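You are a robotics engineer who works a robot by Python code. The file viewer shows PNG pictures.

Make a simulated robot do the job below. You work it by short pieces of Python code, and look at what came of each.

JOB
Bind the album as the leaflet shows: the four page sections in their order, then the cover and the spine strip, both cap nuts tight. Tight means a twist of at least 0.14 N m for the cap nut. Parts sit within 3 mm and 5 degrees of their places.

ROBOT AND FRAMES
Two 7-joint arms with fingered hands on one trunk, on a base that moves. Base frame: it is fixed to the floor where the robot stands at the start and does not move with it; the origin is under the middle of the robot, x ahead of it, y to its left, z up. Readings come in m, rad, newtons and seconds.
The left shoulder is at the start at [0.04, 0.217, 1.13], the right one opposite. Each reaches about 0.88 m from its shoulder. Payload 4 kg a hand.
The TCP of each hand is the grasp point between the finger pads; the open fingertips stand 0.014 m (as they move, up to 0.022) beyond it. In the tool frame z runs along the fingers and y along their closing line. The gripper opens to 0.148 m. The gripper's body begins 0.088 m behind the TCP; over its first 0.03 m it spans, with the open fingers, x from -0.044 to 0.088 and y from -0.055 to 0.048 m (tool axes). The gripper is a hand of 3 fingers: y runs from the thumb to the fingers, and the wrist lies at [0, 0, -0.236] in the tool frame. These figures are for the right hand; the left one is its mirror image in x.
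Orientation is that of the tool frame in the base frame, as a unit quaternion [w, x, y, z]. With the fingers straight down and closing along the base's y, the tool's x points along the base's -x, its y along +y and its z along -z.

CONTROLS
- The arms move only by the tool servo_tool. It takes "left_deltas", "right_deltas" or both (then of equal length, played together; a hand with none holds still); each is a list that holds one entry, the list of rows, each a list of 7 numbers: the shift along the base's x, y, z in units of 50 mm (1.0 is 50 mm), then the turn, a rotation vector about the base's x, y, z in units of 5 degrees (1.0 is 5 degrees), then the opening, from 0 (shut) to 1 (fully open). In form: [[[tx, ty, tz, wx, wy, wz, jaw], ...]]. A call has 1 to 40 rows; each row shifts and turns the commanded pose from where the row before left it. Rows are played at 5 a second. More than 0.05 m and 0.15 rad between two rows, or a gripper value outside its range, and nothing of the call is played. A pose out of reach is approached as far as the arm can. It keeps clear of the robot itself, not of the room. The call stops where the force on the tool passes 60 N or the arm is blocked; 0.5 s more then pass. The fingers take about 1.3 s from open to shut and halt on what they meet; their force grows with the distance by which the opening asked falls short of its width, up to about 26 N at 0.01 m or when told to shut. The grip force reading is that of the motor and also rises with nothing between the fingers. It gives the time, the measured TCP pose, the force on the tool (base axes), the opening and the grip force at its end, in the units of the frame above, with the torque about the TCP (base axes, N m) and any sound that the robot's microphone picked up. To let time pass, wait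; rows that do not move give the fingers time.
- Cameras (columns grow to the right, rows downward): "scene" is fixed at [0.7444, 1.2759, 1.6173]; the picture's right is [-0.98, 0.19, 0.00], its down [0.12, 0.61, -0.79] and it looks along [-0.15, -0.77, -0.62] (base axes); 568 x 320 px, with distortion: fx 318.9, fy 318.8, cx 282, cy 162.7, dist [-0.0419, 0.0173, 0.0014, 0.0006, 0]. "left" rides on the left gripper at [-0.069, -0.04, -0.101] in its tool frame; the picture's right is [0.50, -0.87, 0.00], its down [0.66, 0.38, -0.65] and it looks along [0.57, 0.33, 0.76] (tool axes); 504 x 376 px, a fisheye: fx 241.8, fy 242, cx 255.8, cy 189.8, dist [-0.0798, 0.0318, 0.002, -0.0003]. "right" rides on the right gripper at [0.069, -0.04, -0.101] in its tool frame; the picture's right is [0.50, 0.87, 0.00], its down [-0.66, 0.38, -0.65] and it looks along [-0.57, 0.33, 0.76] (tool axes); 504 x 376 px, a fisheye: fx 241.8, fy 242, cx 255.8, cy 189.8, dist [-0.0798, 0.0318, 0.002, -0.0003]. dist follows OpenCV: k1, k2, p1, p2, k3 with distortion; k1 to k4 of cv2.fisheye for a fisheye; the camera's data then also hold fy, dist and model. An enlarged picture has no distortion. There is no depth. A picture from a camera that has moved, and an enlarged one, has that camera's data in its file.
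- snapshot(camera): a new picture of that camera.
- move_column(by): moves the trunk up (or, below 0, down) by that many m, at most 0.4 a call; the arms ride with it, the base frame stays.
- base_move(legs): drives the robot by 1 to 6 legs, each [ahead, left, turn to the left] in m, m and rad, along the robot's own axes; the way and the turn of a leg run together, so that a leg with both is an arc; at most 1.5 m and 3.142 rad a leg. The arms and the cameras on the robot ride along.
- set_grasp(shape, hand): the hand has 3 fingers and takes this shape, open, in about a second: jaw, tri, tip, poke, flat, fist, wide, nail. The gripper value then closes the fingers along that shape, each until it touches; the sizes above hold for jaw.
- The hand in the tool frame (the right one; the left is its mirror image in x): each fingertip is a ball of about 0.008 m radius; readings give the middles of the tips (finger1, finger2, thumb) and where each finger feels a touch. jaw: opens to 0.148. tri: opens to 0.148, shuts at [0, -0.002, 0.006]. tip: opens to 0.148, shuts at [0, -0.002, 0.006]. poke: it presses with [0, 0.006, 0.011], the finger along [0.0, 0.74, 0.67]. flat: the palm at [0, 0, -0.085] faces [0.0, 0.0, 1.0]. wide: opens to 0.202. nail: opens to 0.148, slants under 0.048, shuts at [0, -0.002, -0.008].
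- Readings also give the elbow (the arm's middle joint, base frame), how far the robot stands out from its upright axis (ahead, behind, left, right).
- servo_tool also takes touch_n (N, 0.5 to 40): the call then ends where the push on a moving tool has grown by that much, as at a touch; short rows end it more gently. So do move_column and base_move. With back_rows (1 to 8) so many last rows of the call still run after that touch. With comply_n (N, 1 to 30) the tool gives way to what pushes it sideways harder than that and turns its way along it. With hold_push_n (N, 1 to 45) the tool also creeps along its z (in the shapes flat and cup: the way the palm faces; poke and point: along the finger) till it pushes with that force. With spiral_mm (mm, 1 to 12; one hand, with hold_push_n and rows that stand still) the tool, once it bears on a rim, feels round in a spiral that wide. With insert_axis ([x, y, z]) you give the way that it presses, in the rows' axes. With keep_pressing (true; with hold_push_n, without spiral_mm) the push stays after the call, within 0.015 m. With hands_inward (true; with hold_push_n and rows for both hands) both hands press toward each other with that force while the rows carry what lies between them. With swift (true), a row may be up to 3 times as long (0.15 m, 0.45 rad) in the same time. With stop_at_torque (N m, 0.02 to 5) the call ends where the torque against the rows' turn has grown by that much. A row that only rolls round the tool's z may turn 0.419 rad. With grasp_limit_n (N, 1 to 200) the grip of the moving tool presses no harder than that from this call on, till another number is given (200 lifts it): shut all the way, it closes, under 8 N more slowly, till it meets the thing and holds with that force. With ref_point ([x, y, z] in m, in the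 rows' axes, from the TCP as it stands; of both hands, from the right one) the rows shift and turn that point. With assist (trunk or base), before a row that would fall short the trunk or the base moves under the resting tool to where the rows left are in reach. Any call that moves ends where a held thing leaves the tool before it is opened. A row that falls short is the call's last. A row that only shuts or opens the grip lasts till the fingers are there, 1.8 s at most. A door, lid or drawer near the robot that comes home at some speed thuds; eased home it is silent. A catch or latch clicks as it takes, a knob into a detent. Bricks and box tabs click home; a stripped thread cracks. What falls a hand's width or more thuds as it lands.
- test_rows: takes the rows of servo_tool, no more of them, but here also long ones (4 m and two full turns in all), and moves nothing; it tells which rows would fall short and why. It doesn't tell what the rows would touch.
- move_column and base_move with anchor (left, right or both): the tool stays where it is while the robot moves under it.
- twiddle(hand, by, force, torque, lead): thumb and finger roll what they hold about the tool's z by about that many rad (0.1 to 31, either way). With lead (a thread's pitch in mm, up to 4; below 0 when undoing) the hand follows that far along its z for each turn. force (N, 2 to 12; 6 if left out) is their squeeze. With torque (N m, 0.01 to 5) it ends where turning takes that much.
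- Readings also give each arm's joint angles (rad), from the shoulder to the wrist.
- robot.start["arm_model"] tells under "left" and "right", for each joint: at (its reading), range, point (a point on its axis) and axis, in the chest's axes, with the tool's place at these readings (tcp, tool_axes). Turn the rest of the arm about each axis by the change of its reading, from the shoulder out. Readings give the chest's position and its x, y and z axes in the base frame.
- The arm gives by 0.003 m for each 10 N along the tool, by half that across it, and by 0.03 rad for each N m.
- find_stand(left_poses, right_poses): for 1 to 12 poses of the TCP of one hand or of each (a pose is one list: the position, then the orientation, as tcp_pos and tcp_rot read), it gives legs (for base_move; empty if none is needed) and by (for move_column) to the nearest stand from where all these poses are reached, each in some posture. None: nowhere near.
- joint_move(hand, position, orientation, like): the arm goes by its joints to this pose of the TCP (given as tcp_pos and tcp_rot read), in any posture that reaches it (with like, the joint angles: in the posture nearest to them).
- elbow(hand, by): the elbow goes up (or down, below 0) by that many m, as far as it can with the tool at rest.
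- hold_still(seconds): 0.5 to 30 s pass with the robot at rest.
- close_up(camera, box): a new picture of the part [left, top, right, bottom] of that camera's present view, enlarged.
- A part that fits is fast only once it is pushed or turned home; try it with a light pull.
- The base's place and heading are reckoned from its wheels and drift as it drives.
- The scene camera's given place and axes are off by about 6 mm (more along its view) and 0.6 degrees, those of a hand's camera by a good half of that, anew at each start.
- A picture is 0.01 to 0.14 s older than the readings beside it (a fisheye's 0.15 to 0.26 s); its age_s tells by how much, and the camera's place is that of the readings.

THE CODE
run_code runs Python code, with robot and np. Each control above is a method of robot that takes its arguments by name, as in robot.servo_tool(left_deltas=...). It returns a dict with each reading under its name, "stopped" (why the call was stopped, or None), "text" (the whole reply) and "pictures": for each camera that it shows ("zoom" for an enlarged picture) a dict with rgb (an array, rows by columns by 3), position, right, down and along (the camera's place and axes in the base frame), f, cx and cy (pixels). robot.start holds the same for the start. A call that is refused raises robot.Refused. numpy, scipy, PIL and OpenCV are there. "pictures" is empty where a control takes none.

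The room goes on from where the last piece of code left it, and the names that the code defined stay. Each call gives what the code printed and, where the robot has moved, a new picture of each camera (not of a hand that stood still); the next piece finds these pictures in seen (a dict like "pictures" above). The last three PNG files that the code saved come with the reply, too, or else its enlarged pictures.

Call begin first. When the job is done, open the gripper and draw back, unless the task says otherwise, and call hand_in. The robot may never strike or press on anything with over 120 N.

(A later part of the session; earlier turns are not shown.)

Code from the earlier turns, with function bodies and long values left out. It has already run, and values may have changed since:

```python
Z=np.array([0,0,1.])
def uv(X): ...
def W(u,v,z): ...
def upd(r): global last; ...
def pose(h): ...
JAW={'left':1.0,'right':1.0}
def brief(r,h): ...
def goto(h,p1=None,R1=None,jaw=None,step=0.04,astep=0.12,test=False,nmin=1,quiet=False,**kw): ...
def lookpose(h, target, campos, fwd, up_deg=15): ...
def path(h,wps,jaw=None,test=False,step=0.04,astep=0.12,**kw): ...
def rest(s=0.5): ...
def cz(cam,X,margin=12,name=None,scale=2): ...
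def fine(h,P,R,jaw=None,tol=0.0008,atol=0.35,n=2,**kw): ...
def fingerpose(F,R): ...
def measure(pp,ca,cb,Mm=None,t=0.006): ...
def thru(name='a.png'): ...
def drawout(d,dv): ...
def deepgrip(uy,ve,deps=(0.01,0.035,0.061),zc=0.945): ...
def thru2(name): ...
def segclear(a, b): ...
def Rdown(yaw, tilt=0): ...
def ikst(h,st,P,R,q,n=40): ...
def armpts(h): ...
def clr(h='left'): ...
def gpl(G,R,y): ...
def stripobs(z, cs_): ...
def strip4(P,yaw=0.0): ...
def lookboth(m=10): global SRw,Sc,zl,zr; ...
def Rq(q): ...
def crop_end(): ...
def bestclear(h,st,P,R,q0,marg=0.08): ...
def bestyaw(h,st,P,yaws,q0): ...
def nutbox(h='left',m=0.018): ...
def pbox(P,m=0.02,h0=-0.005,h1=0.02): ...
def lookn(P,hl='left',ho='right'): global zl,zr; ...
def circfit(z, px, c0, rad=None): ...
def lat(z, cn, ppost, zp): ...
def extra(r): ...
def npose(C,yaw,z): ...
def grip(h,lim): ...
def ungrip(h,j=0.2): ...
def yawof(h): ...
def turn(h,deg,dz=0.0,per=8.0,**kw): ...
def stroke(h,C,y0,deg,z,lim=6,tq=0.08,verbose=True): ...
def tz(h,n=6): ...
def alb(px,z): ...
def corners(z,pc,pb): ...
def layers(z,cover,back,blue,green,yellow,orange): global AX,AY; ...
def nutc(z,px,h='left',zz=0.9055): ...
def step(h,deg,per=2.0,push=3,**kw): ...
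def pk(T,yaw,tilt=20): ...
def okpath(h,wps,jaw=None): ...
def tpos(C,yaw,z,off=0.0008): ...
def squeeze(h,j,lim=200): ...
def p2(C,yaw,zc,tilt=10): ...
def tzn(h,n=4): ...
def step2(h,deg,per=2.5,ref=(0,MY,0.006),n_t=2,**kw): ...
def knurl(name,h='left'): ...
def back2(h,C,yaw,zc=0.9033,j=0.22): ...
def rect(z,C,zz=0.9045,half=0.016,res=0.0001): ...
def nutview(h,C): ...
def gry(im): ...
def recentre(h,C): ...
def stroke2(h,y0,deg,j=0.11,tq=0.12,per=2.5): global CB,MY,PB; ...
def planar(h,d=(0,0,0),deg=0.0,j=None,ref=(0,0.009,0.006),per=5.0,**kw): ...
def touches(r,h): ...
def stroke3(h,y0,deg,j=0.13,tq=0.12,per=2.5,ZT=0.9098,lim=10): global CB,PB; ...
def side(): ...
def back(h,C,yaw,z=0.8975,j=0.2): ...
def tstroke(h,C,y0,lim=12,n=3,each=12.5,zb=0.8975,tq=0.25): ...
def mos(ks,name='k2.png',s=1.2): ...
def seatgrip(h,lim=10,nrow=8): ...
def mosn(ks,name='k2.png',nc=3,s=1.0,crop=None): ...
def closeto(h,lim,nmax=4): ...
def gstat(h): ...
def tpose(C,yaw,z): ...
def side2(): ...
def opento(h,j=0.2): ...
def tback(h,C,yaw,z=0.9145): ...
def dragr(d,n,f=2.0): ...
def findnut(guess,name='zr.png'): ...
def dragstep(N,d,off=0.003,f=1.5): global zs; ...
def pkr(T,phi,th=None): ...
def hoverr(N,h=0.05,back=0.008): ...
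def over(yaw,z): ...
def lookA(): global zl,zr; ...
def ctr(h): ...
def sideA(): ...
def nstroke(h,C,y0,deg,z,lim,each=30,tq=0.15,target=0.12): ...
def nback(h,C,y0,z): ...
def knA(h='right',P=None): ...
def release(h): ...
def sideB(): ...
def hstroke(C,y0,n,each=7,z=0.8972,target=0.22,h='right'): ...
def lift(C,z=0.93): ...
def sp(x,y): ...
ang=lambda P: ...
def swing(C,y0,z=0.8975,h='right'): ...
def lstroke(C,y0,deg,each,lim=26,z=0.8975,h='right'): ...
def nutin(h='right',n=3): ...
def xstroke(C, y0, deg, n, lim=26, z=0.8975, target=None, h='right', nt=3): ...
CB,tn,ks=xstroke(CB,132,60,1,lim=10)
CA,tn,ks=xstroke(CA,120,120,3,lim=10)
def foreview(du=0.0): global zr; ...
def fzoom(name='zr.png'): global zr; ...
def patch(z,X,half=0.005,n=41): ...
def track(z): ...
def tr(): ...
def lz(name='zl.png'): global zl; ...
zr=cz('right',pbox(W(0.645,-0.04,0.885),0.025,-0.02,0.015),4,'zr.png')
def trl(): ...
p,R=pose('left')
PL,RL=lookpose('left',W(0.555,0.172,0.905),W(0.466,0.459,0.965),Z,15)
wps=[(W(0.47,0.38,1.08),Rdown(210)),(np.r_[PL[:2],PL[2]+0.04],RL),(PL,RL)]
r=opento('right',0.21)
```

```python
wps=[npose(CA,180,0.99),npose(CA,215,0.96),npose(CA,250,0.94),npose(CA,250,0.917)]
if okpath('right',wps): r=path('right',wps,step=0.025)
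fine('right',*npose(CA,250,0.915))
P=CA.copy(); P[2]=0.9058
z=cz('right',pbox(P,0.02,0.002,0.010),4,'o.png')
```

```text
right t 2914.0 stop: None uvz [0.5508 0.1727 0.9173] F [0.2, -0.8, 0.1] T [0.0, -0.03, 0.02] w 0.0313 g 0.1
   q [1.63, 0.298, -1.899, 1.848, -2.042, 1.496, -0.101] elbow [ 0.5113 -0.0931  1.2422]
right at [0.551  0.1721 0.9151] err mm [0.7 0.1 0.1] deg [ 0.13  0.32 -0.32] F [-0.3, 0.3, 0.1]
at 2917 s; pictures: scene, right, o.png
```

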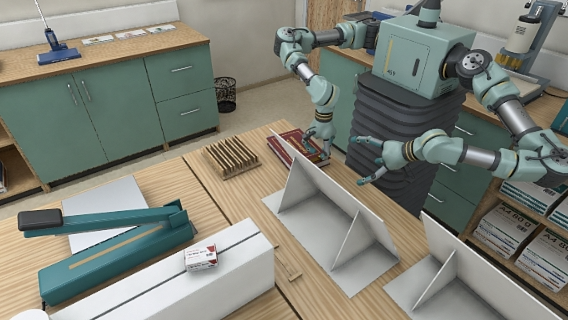

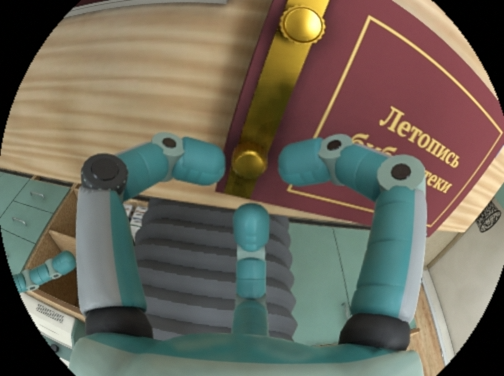

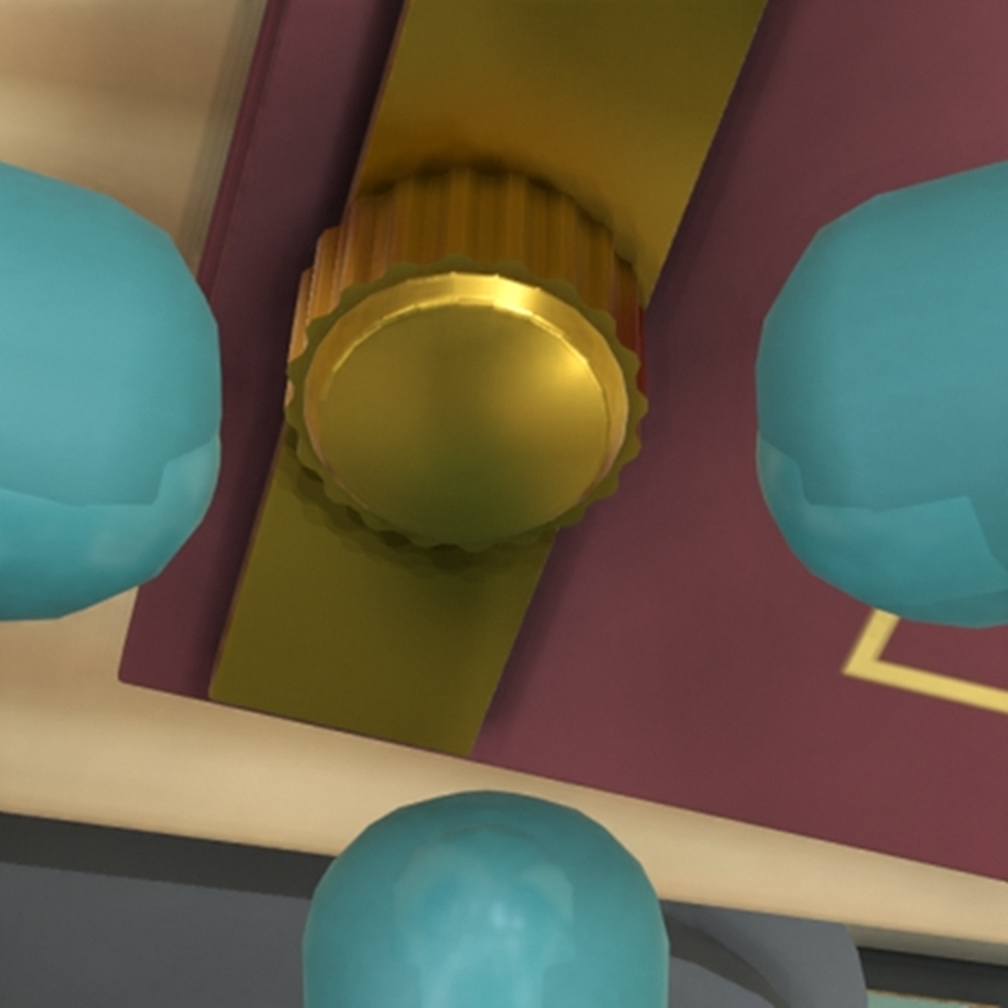

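```python
c=nutc(z,(465,421),'right',0.9060); print(uv(c-CA)*1000)
CA=(c+CA)/2 if np.linalg.norm(c-CA)<0.002 else c
fine('right',*npose(CA,250,0.915))
r=goto('right',*npose(CA,250,0.9005),step=0.004,touch_n=3)
if not r['stopped']:
    CA,tn,ks=xstroke(CA,250,-130,5,lim=10,target=0.07)
    mosn(ks,s=0.7)
```

```text
nut centre [0.5534 0.1729 0.    ]
[ 2.6236 -0.2346  0.    ]
right at [0.5531 0.171  0.9128] err mm [ 0.2 -0.8 -2.2] deg [0.34 0.23 0.14] F [0.1, 0.0, 0.2]
right t 2921.1 stop: None uvz [0.554  0.1729 0.9022] F [0.6, -0.8, -0.1] T [0.0, 0.0, -0.01] w 0.0313 g 0.0
right at [0.5547 0.1726 0.8973] err mm [ 1.8  0.8 -0.2] deg [0.   0.   0.02] F [-0.7, 0.1, -0.5]
grip w 0.0151 g 6.5 z 0.8973 F [-0.1 -1.4  0.3] Tz 0.01 [[5.8, 4.8, -7.1], [-10.8, 6.0, -7.5], [-0.9, -9.4, -6.7]] [[11.8, 6.1, -7.8], [-14.8, 8.6, -8.5], [-0.2, -14.3, -8.8]]
felt [-2.8  0.8  0. ] [0.5517 0.1726 0.    ]
right at [0.5509 0.1707 0.8953] err mm [-0.3 -0.8 -2.2] deg [0.   0.   0.02] F [0.5, -1.2, -0.1]
grip w 0.0159 g 7.4 z 0.8953 F [ 0.1 -1.3  0. ] Tz -0.01 [[6.9, 2.8, -7.8], [-9.2, 3.0, -7.0], [-1.1, -12.1, -8.7]] [[10.4, 7.1, -8.4], [-11.8, 8.4, -7.7], [-0.1, -17.0, -8.9]]
felt [-1.  -2.4  0. ] [0.5515 0.1742 0.    ]
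yaw -136.0 z 0.896 F [-1.4 -1.3  0.9] Tz 0.02 0.017 nut 0.015 tips [[10.4, 7.1, -8.4], [-11.4, 9.6, -9.6]] touch [[6.3, 4.7, -8.0], [-8.3, 3.3, -5.4], [-1.1, -12.6, -7.8]] None []
yaw -162.0 z 0.8968 F [-2.2 -0.1 -0.1] Tz 0.07 0.047 nut 0.043 tips [[10.4, 7.1, -8.4], [-12.4, 8.2, -8.9]] touch [[6.2, 4.6, -6.6], [-8.4, 3.4, -6.3], [-1.5, -12.3, -7.4]] None []
yaw 172.1 z 0.8979 F [1.5 0.7 2.2] Tz 0.06 0.053 nut 0.053 tips [[10.4, 7.1, -8.4], [-11.7, 8.1, -9.3]] touch [[5.0, 3.8, -6.7], [-8.9, 3.1, -6.2], [0.0, -12.6, -6.6]] None []
yaw 146.2 z 0.8974 F [0.6 2.9 2.6] Tz 0.04 0.09 nut 0.082 tips [[10.5, 6.4, -8.1], [-11.6, 8.2, -9.5]] touch [[8.5, 3.4, -7.1], [-7.5, 3.0, -2.7], [1.3, -13.0, -4.6]] None []
at 2958 s; pictures: scene, right, k2.png
```

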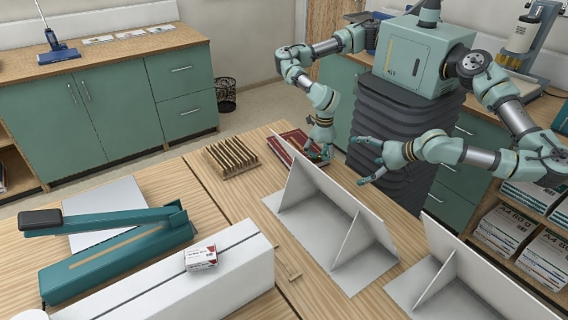

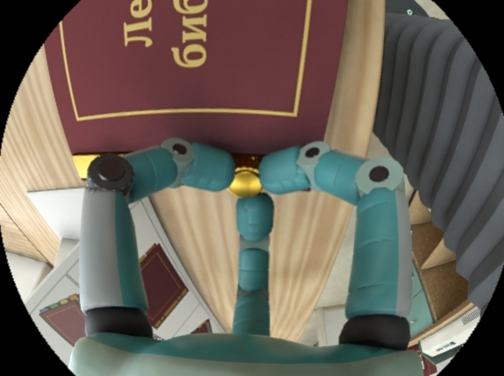

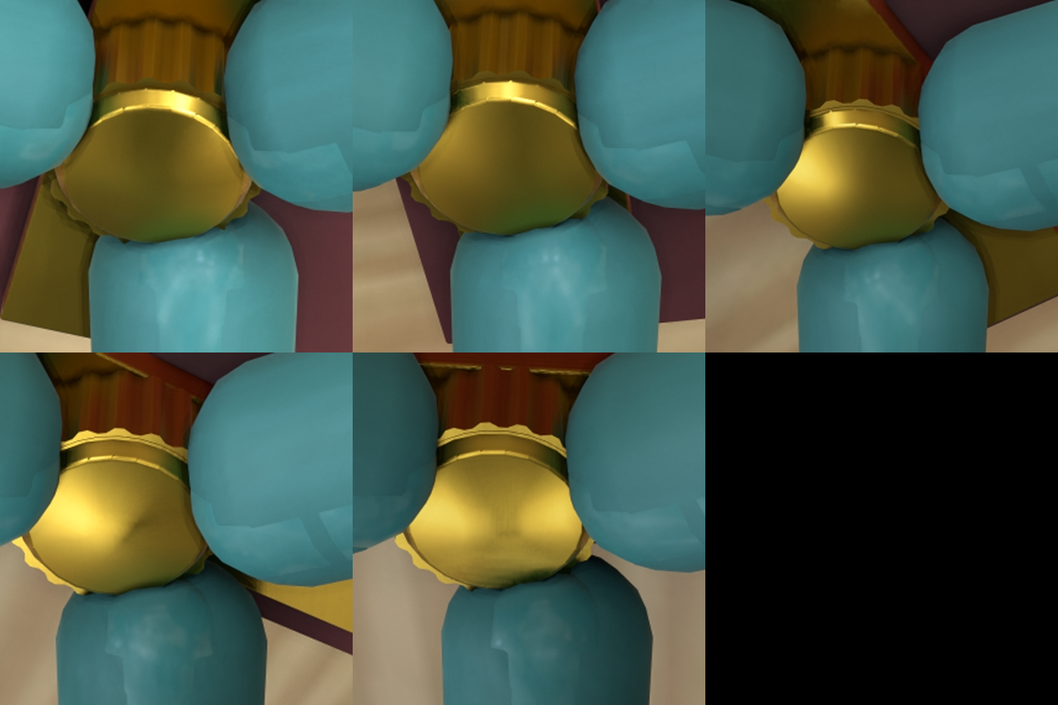

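```python
opento('right',0.21); opento('right',0.21); lift(CA,0.92)
print(uv(CA))
z=cz('left',pbox(W(0.59,0.168,0.9),0.06,-0.02,0.02),4,'o.png')
P=CA.copy(); P[2]=0.9058
z=cz('right',pbox(P,0.02,0.002,0.010),4,'o2.png')
```

```text
[0.5524 0.1735 0.    ]
at 2963 s; pictures: scene, right, o.png, o2.png
```

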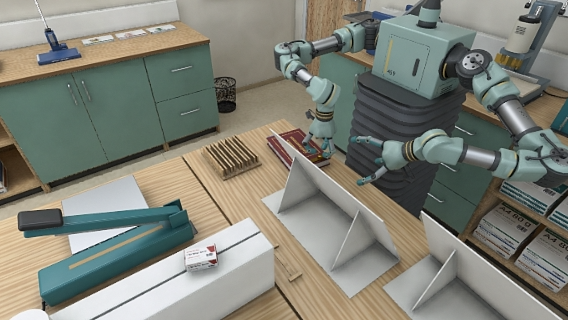

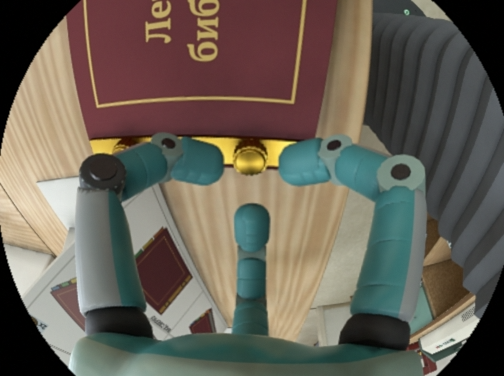

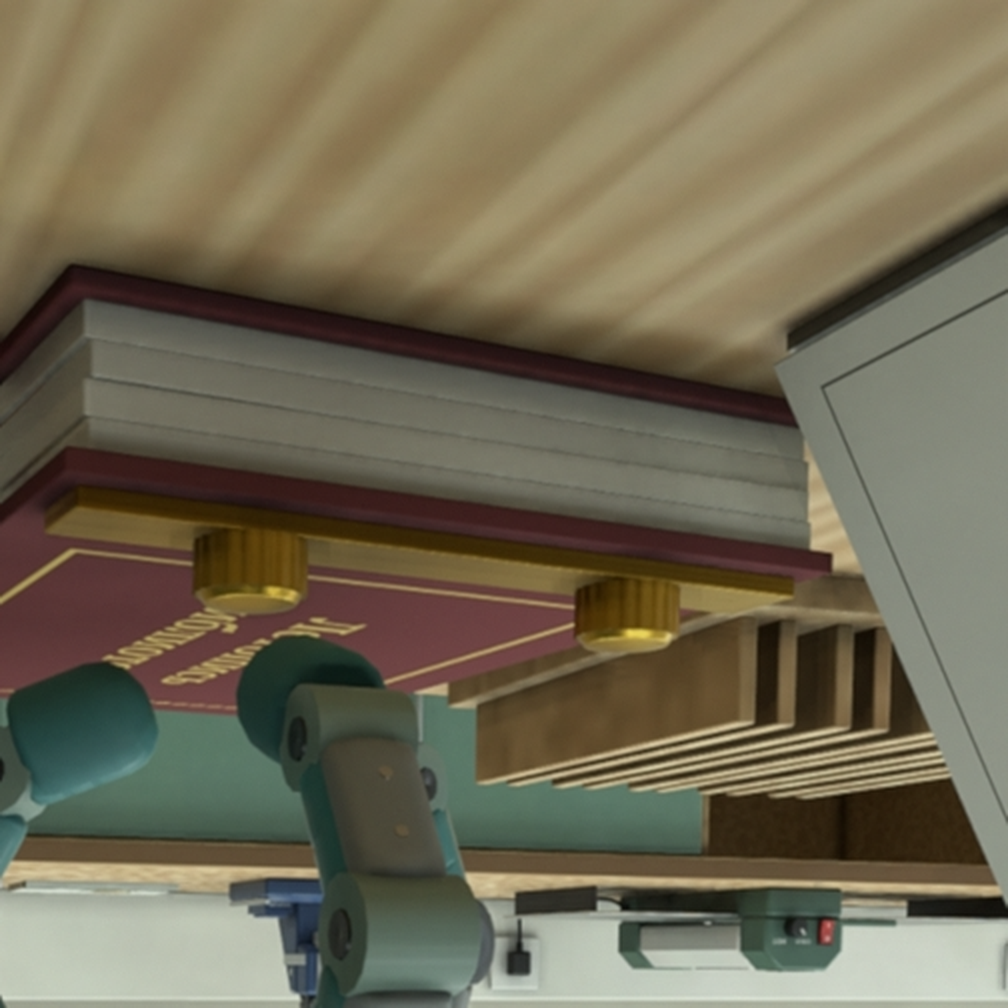

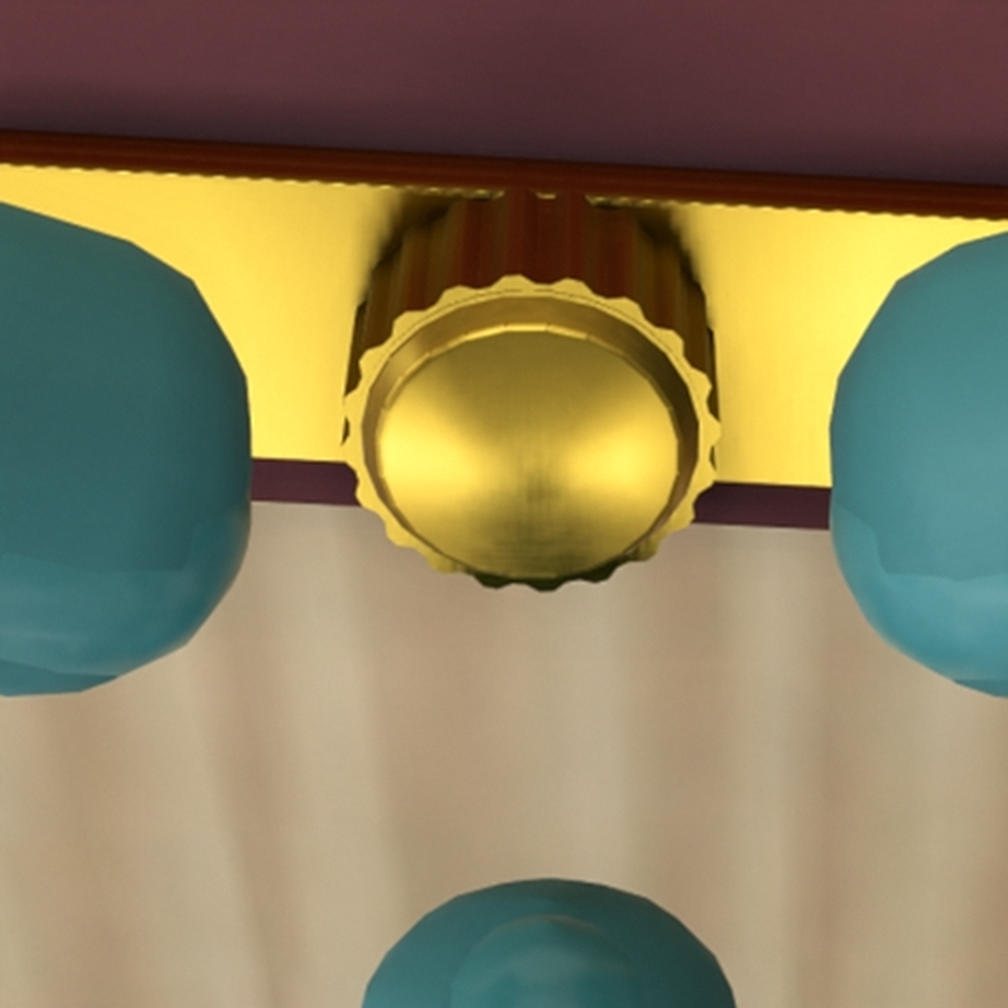

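```python
c=nutc(z,(529,453),'right',0.9058); print(uv(c-CA)*1000)
CA=(CA+c)/2
CB=CB+W(0.0015,0,0)
wps=[npose(CA,160,0.935),npose(CB,170,0.935),npose(CB,192,0.918)]
if okpath('right',wps): r=path('right',wps,step=0.015)
fine('right',*npose(CB,192,0.915))
P=CB.copy(); P[2]=0.9058
z=cz('right',pbox(P,0.02,0.002,0.010),4,'o.png')
```

```text
nut centre [0.5518 0.1737 0.    ]
[-0.6675  0.22    0.    ]
right t 2966.5 stop: None uvz [0.6303 0.1624 0.9164] F [0.0, -0.7, 0.6] T [-0.01, 0.0, -0.04] w 0.03 g 0.0
   q [1.536, 0.291, -1.759, 1.531, -2.093, 1.637, 0.56] elbow [ 0.5107 -0.0878  1.2104]
right at [0.6284 0.1617 0.9147] err mm [-1.5 -1.  -0.3] deg [-0.15  0.18 -0.17] F [0.3, 0.0, 0.5]
at 2969 s; pictures: scene, right, o.png
```

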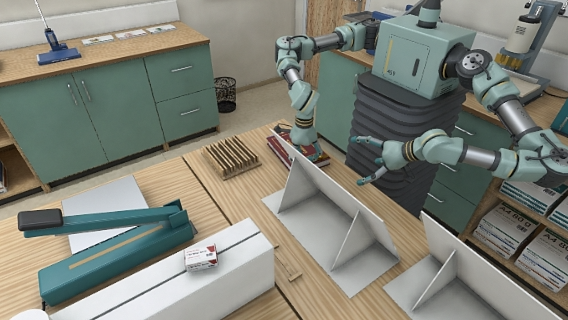

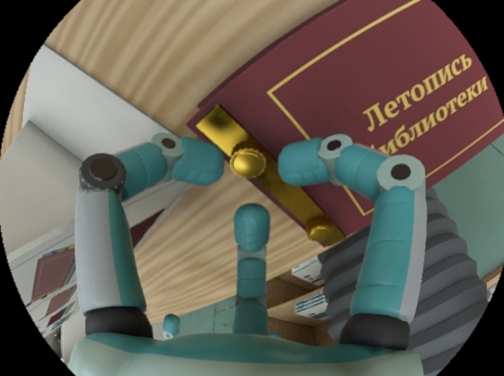

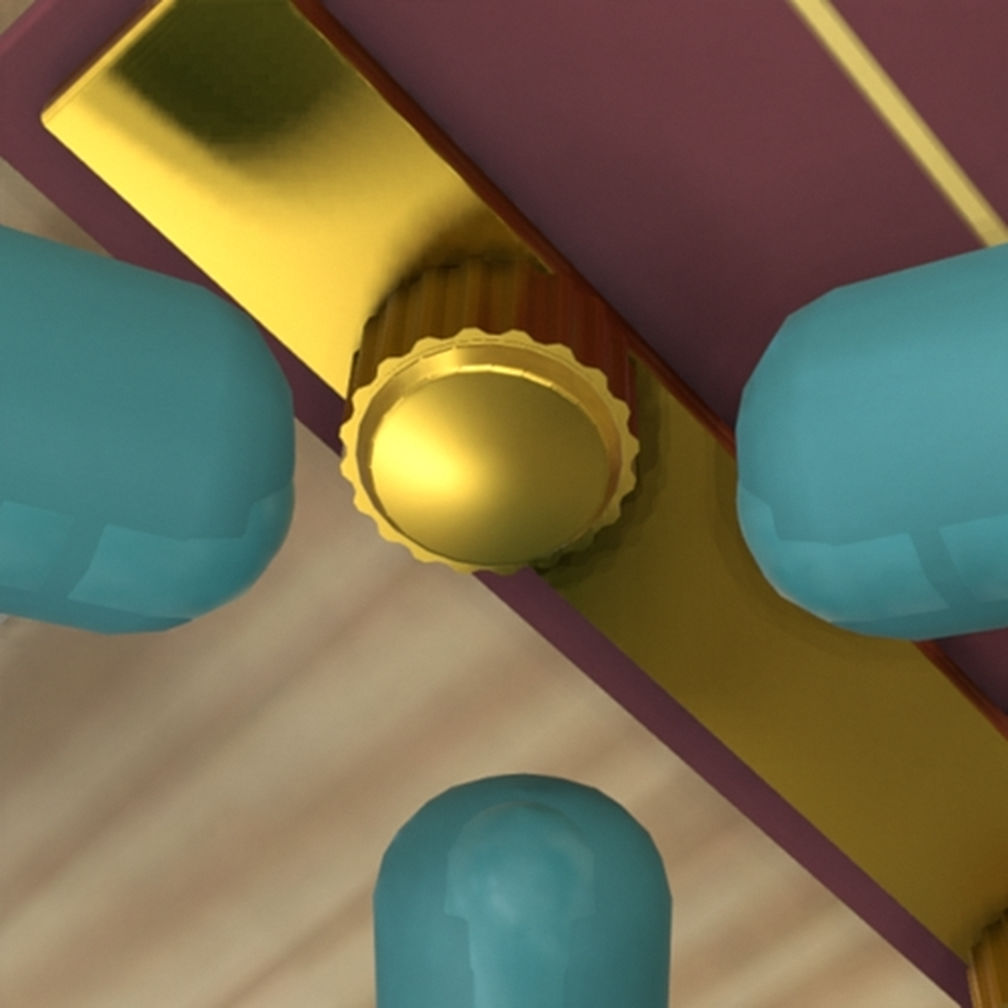

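```python
c=nutc(z,(488,468),'right',0.9060); print(uv(c-CB)*1000)
CB=(c+CB)/2 if np.linalg.norm(c-CB)<0.0015 else c
fine('right',*npose(CB,192,0.915))
r=goto('right',*npose(CB,192,0.9005),step=0.004,touch_n=3)
K=[]
if not r['stopped']:
    for i in range(2):
        CB,tn,ks=xstroke(CB,192,-60,3,lim=10,target=0.07); K+=ks
        if tn is None or tn>0.07: break
    mosn(K,s=0.7,nc=4)
```

```text
nut centre [0.6325 0.1615 0.    ]
[ 1.3907 -1.456   0.    ]
right at [0.6293 0.1615 0.9136] err mm [-2.   0.2 -1.4] deg [ 0.4  -0.12  0.29] F [-0.1, -0.2, 0.1]
right t 2973.7 stop: None uvz [0.6319 0.1599 0.9007] F [0.4, 0.7, 0.2] T [0.02, -0.03, 0.05] w 0.03 g 0.1
right at [0.6318 0.1617 0.8989] err mm [0.5 0.5 1.4] deg [-0.25 -0.06 -0.07] F [-0.8, 0.0, 0.1]
grip w 0.015 g 7.0 z 0.8994 F [-1.1  0.2  1.1] Tz -0.04 [[6.7, 3.4, -5.9], [-8.9, 5.8, -5.2], [-1.4, -9.7, -5.7]] [[10.9, 6.3, -9.0], [-13.6, 8.2, -9.4], [-0.1, -14.7, -8.8]]
felt [-2.  -0.3  0. ] [0.6315 0.1625 0.    ]
right at [0.6302 0.1612 0.9009] err mm [-0.1 -1.   3.4] deg [-0.22  0.27  0.34] F [1.2, 0.0, -1.0]
grip w 0.0141 g 10.2 z 0.9014 F [-0.1  0.6  1.9] Tz -0.04 [[7.2, 3.2, -4.2], [-8.1, 4.5, -3.8], [-0.8, -10.0, -3.5]] [[12.3, 5.9, -7.7], [-14.2, 7.7, -8.3], [-0.9, -16.4, -8.6]]
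felt [-1.3 -0.7  0. ] [0.6303 0.1631 0.    ]
yaw 172.4 z 0.899 F [ 0.3 -1.8  3. ] Tz 0.01 0.013 nut 0.015 tips [[11.7, 7.5, -8.7], [-12.8, 7.4, -7.7]] touch [[7.0, 4.5, -3.1], [-9.2, 3.8, -3.4], [0.3, -9.7, -2.2]] None []
yaw 152.2 z 0.9 F [ 1.6 -0.2  3.7] Tz 0.01 0.023 nut 0.025 tips [[11.5, 6.8, -7.9], [-12.8, 7.4, -7.7]] touch [[6.6, 4.2, -3.2], [-8.0, 5.0, -3.1], [-0.9, -9.8, -3.7]] None []
yaw 132.2 z 0.9 F [0.6 0.1 3.1] Tz -0.02 0.017 nut 0.017 tips [[11.5, 6.8, -7.9], [-12.8, 7.4, -7.7]] touch [[7.8, 3.9, -2.9], [-9.4, 4.6, -3.0], [-0.8, -10.4, -3.0]] None []
right at [0.6296 0.1626 0.8975] err mm [-0.7  0.6  0. ] deg [ 0.15 -0.18  0.29] F [0.7, -0.5, 0.1]
grip w 0.0167 g 6.8 z 0.8973 F [0.5 0.1 0.2] Tz 0.0 [[7.6, 3.5, -8.1], [-7.6, 3.7, -8.0], [-0.1, -10.7, -8.0]] [[12.8, 6.7, -8.8], [-12.5, 7.6, -8.5], [-0.2, -17.1, -9.8]]
felt [-0.1 -1.5  0. ] [0.6311 0.1631 0.    ]
yaw 172.4 z 0.8983 F [1.4 0.2 1. ] Tz 0.06 0.017 nut 0.016 tips [[11.3, 8.0, -9.6], [-12.3, 8.4, -8.9]] touch [[6.7, 4.7, -6.6], [-7.0, 4.5, -7.2], [-0.5, -11.4, -6.5]] None []
yaw 152.6 z 0.8968 F [0.5 2.7 1.4] Tz 0.08 0.067 nut 0.063 tips [[11.6, 7.8, -9.2], [-12.3, 8.4, -8.9]] touch [[7.4, 5.6, -5.9], [-8.1, 2.8, -5.0], [1.0, -10.9, -6.5]] None []
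yaw 132.4 z 0.8967 F [1.2 2.2 1.4] Tz 0.05 0.07 nut 0.066 tips [[12.1, 6.6, -9.4], [-12.3, 8.4, -8.9]] touch [[7.3, 4.4, -5.3], [-8.1, 3.4, -4.0], [-0.1, -12.4, -6.2]] None []
at 3031 s; pictures: scene, right, k2.png
```

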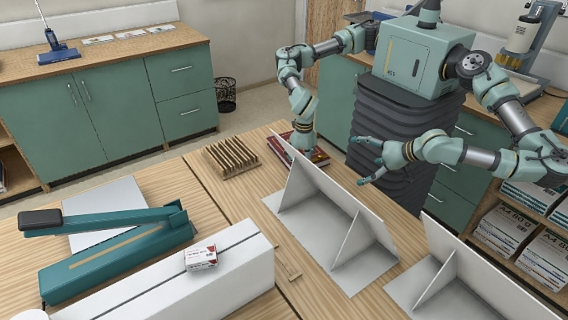

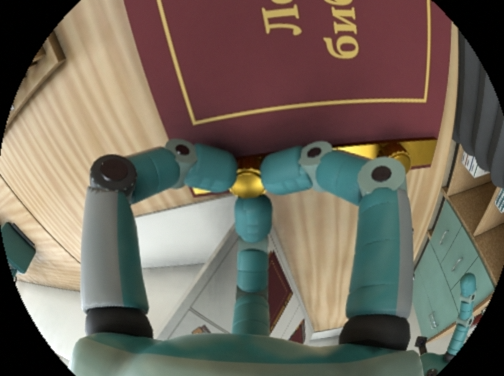

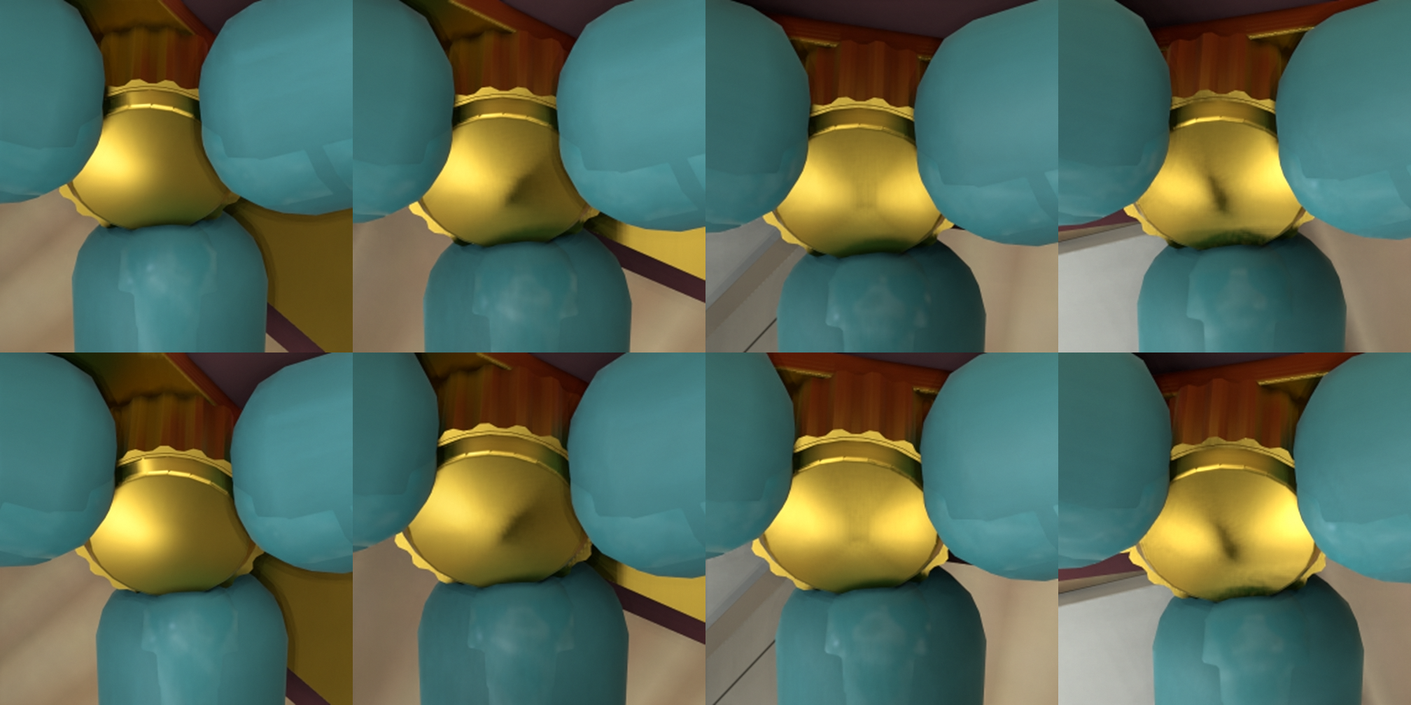

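```python
opento('right',0.21); opento('right',0.21); lift(CB,0.93)
print(uv(CB))
foreview()
```

```text
[0.6312 0.1627 0.    ]
right t 3037.7 stop: None uvz [0.6322 0.1629 0.9997] F [0.0, -0.4, 0.1] T [-0.02, -0.01, -0.03] w 0.0312 g 0.1
   q [1.606, 0.307, -1.59, 1.552, -2.147, 1.887, 1.484] elbow [ 0.512  -0.0944  1.2383]
right t 3039.9 stop: None uvz [ 0.5586 -0.0798  0.9786] F [-0.6, -0.2, -0.3] T [-0.02, 0.02, 0.02] w 0.1393 g 0.0
   q [1.623, 0.986, -1.66, 1.993, -2.142, 1.833, 1.105] elbow [ 0.3836 -0.3013  1.2305]
at 3040 s; pictures: scene, right, zr.png
```

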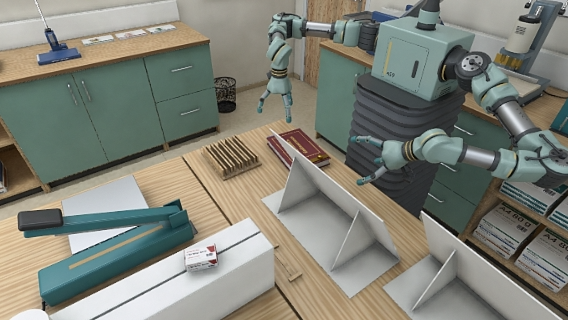

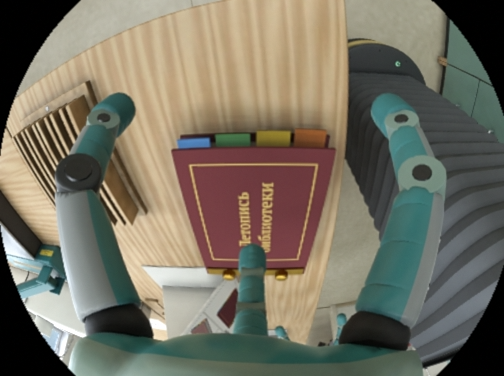

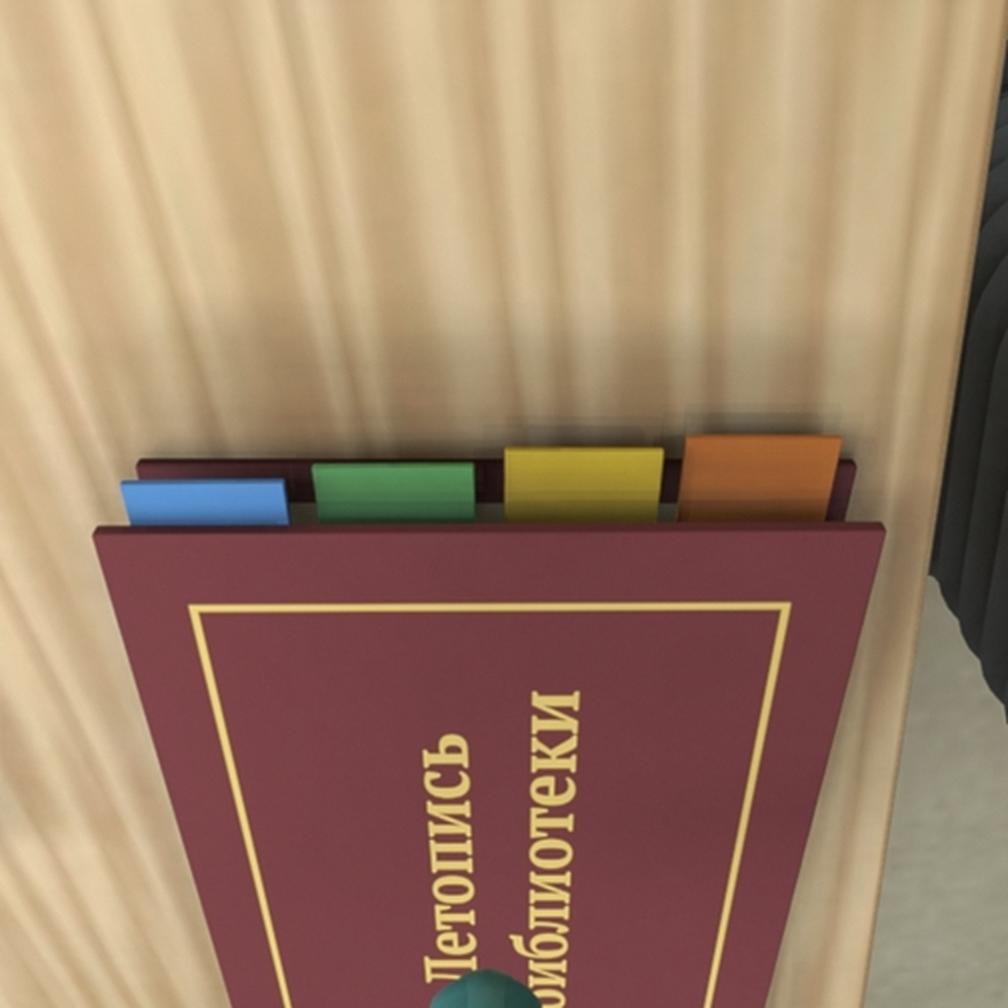

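```python
cv,bk=layers(zr,[(93,535),(886,531)],[(137,467),(857,468)],[(121,485),(287,484)],[(312,468),(475,467)],[(504,452),(664,452)],[(685,439),(842,440)])
```

```text
cover [[0.6406, -0.0566, 0.892], [0.489, -0.0369, 0.892]] len 0.1529 yaw -7.4 back len 0.1528 yaw -7.82
cover off 1.5 -0.8
blue off 0.4 -9.1 w 31.8
green off 1.5 -9.3 w 31.8
yellow off 1.1 -9.2 w 31.8
orange off 1.2 -8.7 w 31.9
at 3040 s; pictures: none, as the robot has not moved
```

```python
opento('right',0.21); opento('right',0.21)
wps=[(W(0.555,0.05,1.0),Rdown(180)),npose(CA,215,0.97),npose(CA,250,0.94),npose(CA,250,0.917)]
if okpath('right',wps): r=path('right',wps,step=0.025)
fine('right',*npose(CA,250,0.915))
P=CA.copy(); P[2]=0.9058
z=cz('right',pbox(P,0.02,0.002,0.010),4,'o.png')
```

```text
right t 3049.9 stop: None uvz [0.5504 0.1751 0.9182] F [0.4, 0.3, -0.2] T [-0.02, 0.01, 0.0] w 0.0317 g 0.0
   q [1.606, 0.307, -1.838, 1.85, -2.079, 1.567, -0.129] elbow [ 0.5135 -0.0953  1.2277]
   off by [-0.0013  0.0025  0.0012] 0.3 deg
right at [0.5512 0.1711 0.9158] err mm [-0.5 -1.4  0.8] deg [0.34 0.23 0.14] F [0.0, 0.8, 0.4]
at 3053 s; pictures: scene, right, o.png
```

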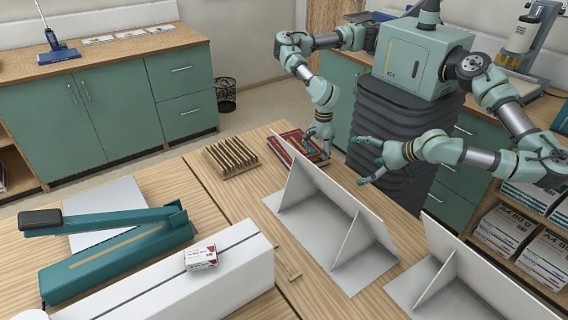

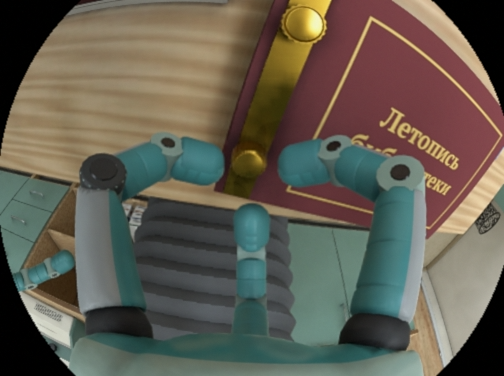

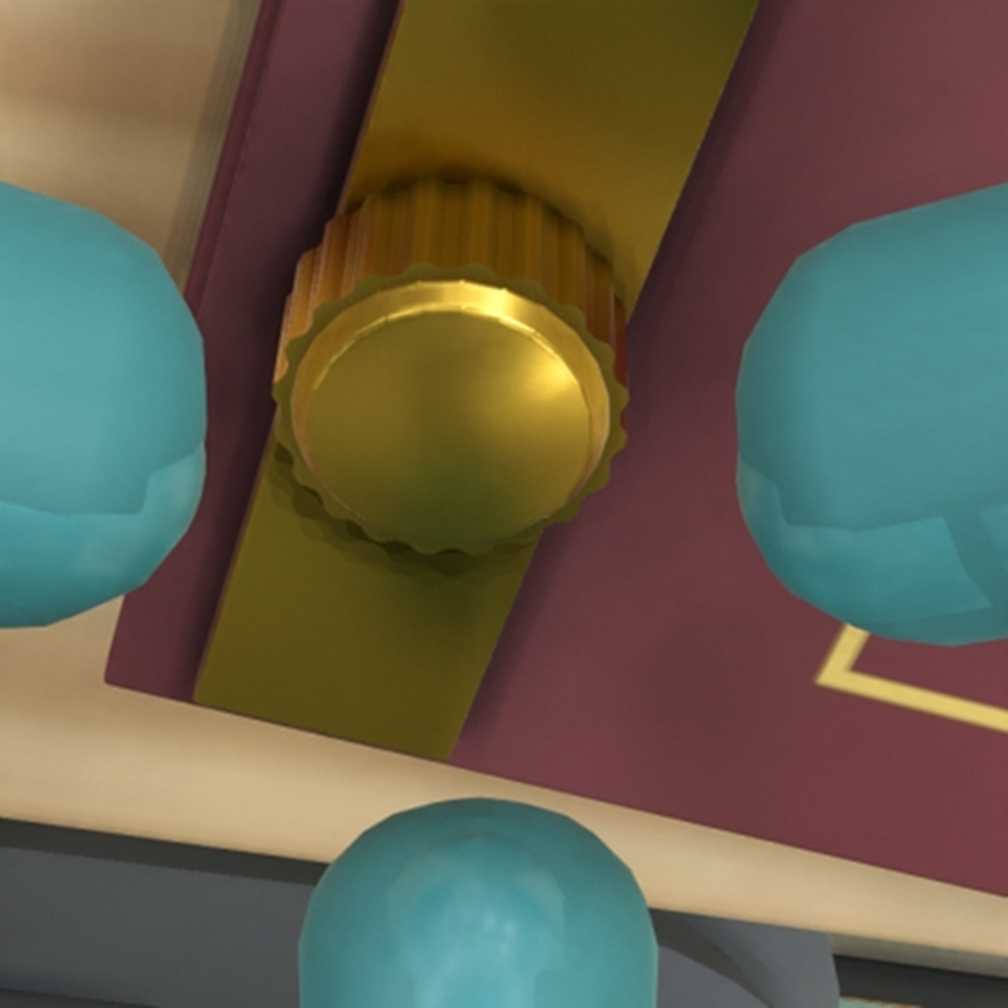

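```python
c=nutc(z,(450,425),'right',0.9058); print(uv(c-CA)*1000)
CA=(c+CA)/2
r=goto('right',*npose(CA,250,0.9005),step=0.004,touch_n=3)
if not r['stopped']:
    CA,tn,ks=xstroke(CA,250,-130,6,lim=26,target=0.17)
    if ks: mosn(ks,s=0.7,nc=4)
```

```text
nut centre [0.5542 0.1738 0.    ]
[2.0552 0.1171 0.    ]
right t 3054.2 stop: None uvz [0.5526 0.1722 0.8987] F [-0.8, 1.0, 0.2] T [-0.01, 0.0, 0.0] w 0.0317 g 0.2
right at [0.551  0.172  0.8967] err mm [-1.8 -0.6 -0.8] deg [-0.15 -0.06 -0.21] F [0.0, 0.2, 0.2]
grip w 0.0155 g 9.5 z 0.8967 F [ 0.1 -0.3 -0.1] Tz -0.02 [[6.8, 2.6, -7.4], [-7.8, 3.9, -7.9], [-1.0, -11.1, -7.6]] [[12.1, 6.3, -7.4], [-13.1, 6.9, -9.2], [0.1, -17.3, -8.9]]
felt [-0.7 -1.9  0. ] [0.5509 0.1739 0.    ]
grip w 0.015 g 25.8 z 0.8965 F [-1.5  0.2  0.1] Tz -0.05 [[8.0, 2.2, -3.7], [-7.5, 4.3, -4.9], [-0.7, -11.0, -4.9]] [[11.9, 5.3, -9.2], [-12.4, 7.5, -8.9], [0.3, -17.1, -8.5]]
yaw -131.8 z 0.8956 F [-0.1  2.3 -0.1] Tz 0.08 0.07 nut 0.068 tips [[12.1, 4.7, -8.7], [-12.4, 7.5, -8.9]] touch [[7.8, 1.8, -5.6], [-8.1, 3.4, -4.9], [0.1, -11.9, -5.2]] None []
yaw -153.2 z 0.8966 F [ 0.8 -2.1 -0.3] Tz 0.07 0.04 nut 0.044 tips [[12.1, 4.7, -8.7], [-13.5, 7.1, -9.1]] touch [[7.2, 1.8, -4.3], [-7.2, 3.2, -3.6], [-0.2, -12.3, -5.0]] None []
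yaw -175.1 z 0.896 F [ 2.2  0.5 -0.2] Tz 0.1 0.05 nut 0.051 tips [[12.3, 5.3, -9.4], [-12.6, 6.2, -9.4]] touch [[8.0, 2.0, -4.6], [-8.4, 3.2, -3.8], [-0.8, -12.5, -4.6]] None []
yaw 163.3 z 0.896 F [0.6 2.1 0.5] Tz 0.12 0.087 nut 0.083 tips [[12.3, 5.3, -9.4], [-12.6, 6.2, -9.4]] touch [[7.4, 2.4, -4.4], [-8.6, 3.4, -3.9], [-1.6, -12.1, -5.4]] None []
yaw 141.7 z 0.8965 F [0.7 3.  0.6] Tz 0.11 0.107 nut 0.1 tips [[12.3, 5.3, -9.4], [-12.6, 6.2, -9.4]] touch [[6.7, 3.4, -3.6], [-8.5, 2.5, -3.6], [0.0, -12.7, -4.3]] None []
yaw 120.0 z 0.897 F [-0.8 -0.8  1. ] Tz 0.17 0.15 nut 0.152 tips [[12.0, 5.9, -8.2], [-12.6, 6.2, -9.4]] touch [[6.6, 3.5, -4.3], [-8.8, 2.6, -4.0], [0.4, -11.6, -4.8]] None []
at 3090 s; pictures: scene, right, k2.png
```

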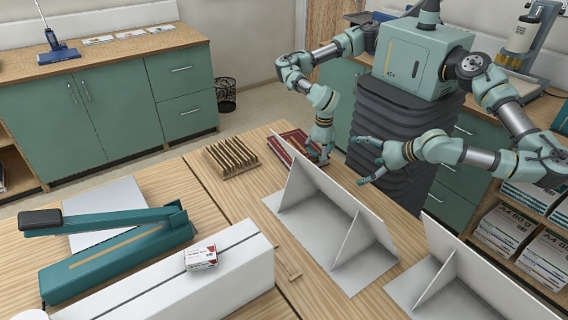

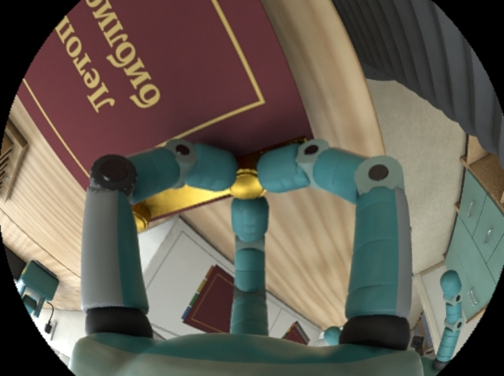

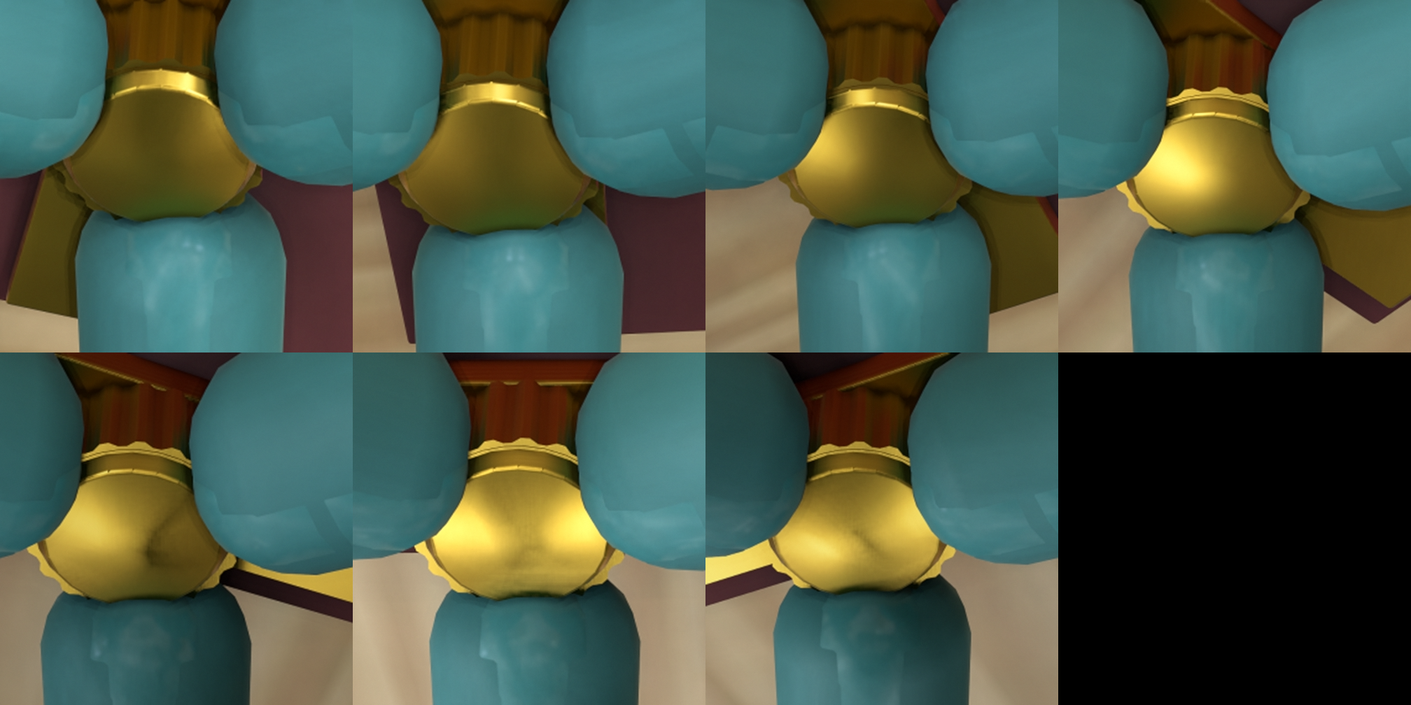

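```python
CA,tn,ks=xstroke(CA,230,-105,7,lim=26,target=0.225)
if ks: mosn(ks,s=0.7,nc=4)
z=cz('left',pbox(W(0.59,0.168,0.9),0.06,-0.02,0.02),4,'o.png')
```

```text
right at [0.5515 0.1734 0.8973] err mm [ 0.2  0.5 -0.2] deg [ 0.1  -0.06 -0.1 ] F [-0.6, 0.0, 0.3]
grip w 0.0165 g 5.1 z 0.8993 F [-0.2 -2.6  2.5] Tz 0.0 [[9.2, 5.3, -4.3], [-7.8, 4.4, -4.0], [1.0, -9.7, -4.6]] [[13.4, 8.6, -9.7], [-13.3, 6.9, -8.7], [-0.1, -15.3, -9.1]]
felt [0.8 0.1 0. ] [0.5509 0.1725 0.    ]
grip w 0.0164 g 4.7 z 0.8994 F [-0.1 -2.3  2.6] Tz 0.01 [[8.7, 5.1, -4.8], [-7.9, 3.8, -4.4], [1.3, -9.3, -5.2]] [[13.4, 8.6, -9.7], [-13.3, 6.9, -8.7], [-0.1, -15.3, -9.1]]
yaw -145.0 z 0.8993 F [ 0.5 -2.6  3. ] Tz 0.03 0.017 nut 0.017 tips [[12.6, 6.9, -8.9], [-13.3, 6.9, -8.7]] touch [[9.0, 3.5, -2.6], [-6.7, 4.8, -4.3], [-0.6, -9.3, -4.1]] None []
yaw -159.5 z 0.8982 F [0.8 0.1 3.3] Tz 0.19 0.167 nut 0.166 tips [[13.8, 7.1, -9.3], [-12.5, 7.5, -8.5]] touch [[8.9, 4.9, -2.5], [-8.1, 3.9, -1.9], [1.1, -9.6, -2.3]] None []
yaw -174.8 z 0.8982 F [ 1.1 -0.4  3.7] Tz 0.19 0.193 nut 0.192 tips [[13.3, 7.8, -9.2], [-12.5, 7.5, -8.5]] touch [[8.5, 4.9, -3.0], [-8.7, 4.7, -2.2], [0.2, -10.0, -2.8]] None []
yaw 170.3 z 0.8983 F [ 0.9 -0.7  3.2] Tz 0.19 0.117 nut 0.116 tips [[11.9, 9.0, -8.6], [-12.5, 7.5, -8.5]] touch [[8.2, 4.7, -2.8], [-7.6, 3.7, -2.4], [0.7, -10.0, -3.4]] None []
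yaw 155.1 z 0.8983 F [ 0.3 -0.5  5.2] Tz 0.21 0.2 nut 0.2 tips [[11.9, 9.0, -8.6], [-12.5, 7.5, -8.5]] touch [[7.7, 5.1, -3.3], [-8.2, 4.2, -2.2], [1.3, -10.0, -3.6]] None []
yaw 140.6 z 0.8993 F [0.6 0.2 5.5] Tz 0.21 0.183 nut 0.183 tips [[13.2, 7.5, -9.3], [-12.5, 7.5, -8.5]] touch [[7.7, 6.0, -3.0], [-8.3, 2.5, -1.9], [1.9, -10.7, -1.6]] None []
yaw 125.4 z 0.8992 F [0.7 2.7 4.9] Tz 0.26 0.257 nut 0.258 tips [[13.2, 6.8, -9.2], [-10.0, 7.2, -8.6]] touch [[9.1, 5.7, -2.8], [-6.5, 3.9, -1.9], [2.5, -11.1, -2.4]] None []
at 3135 s; pictures: scene, right, k2.png, o.png
```

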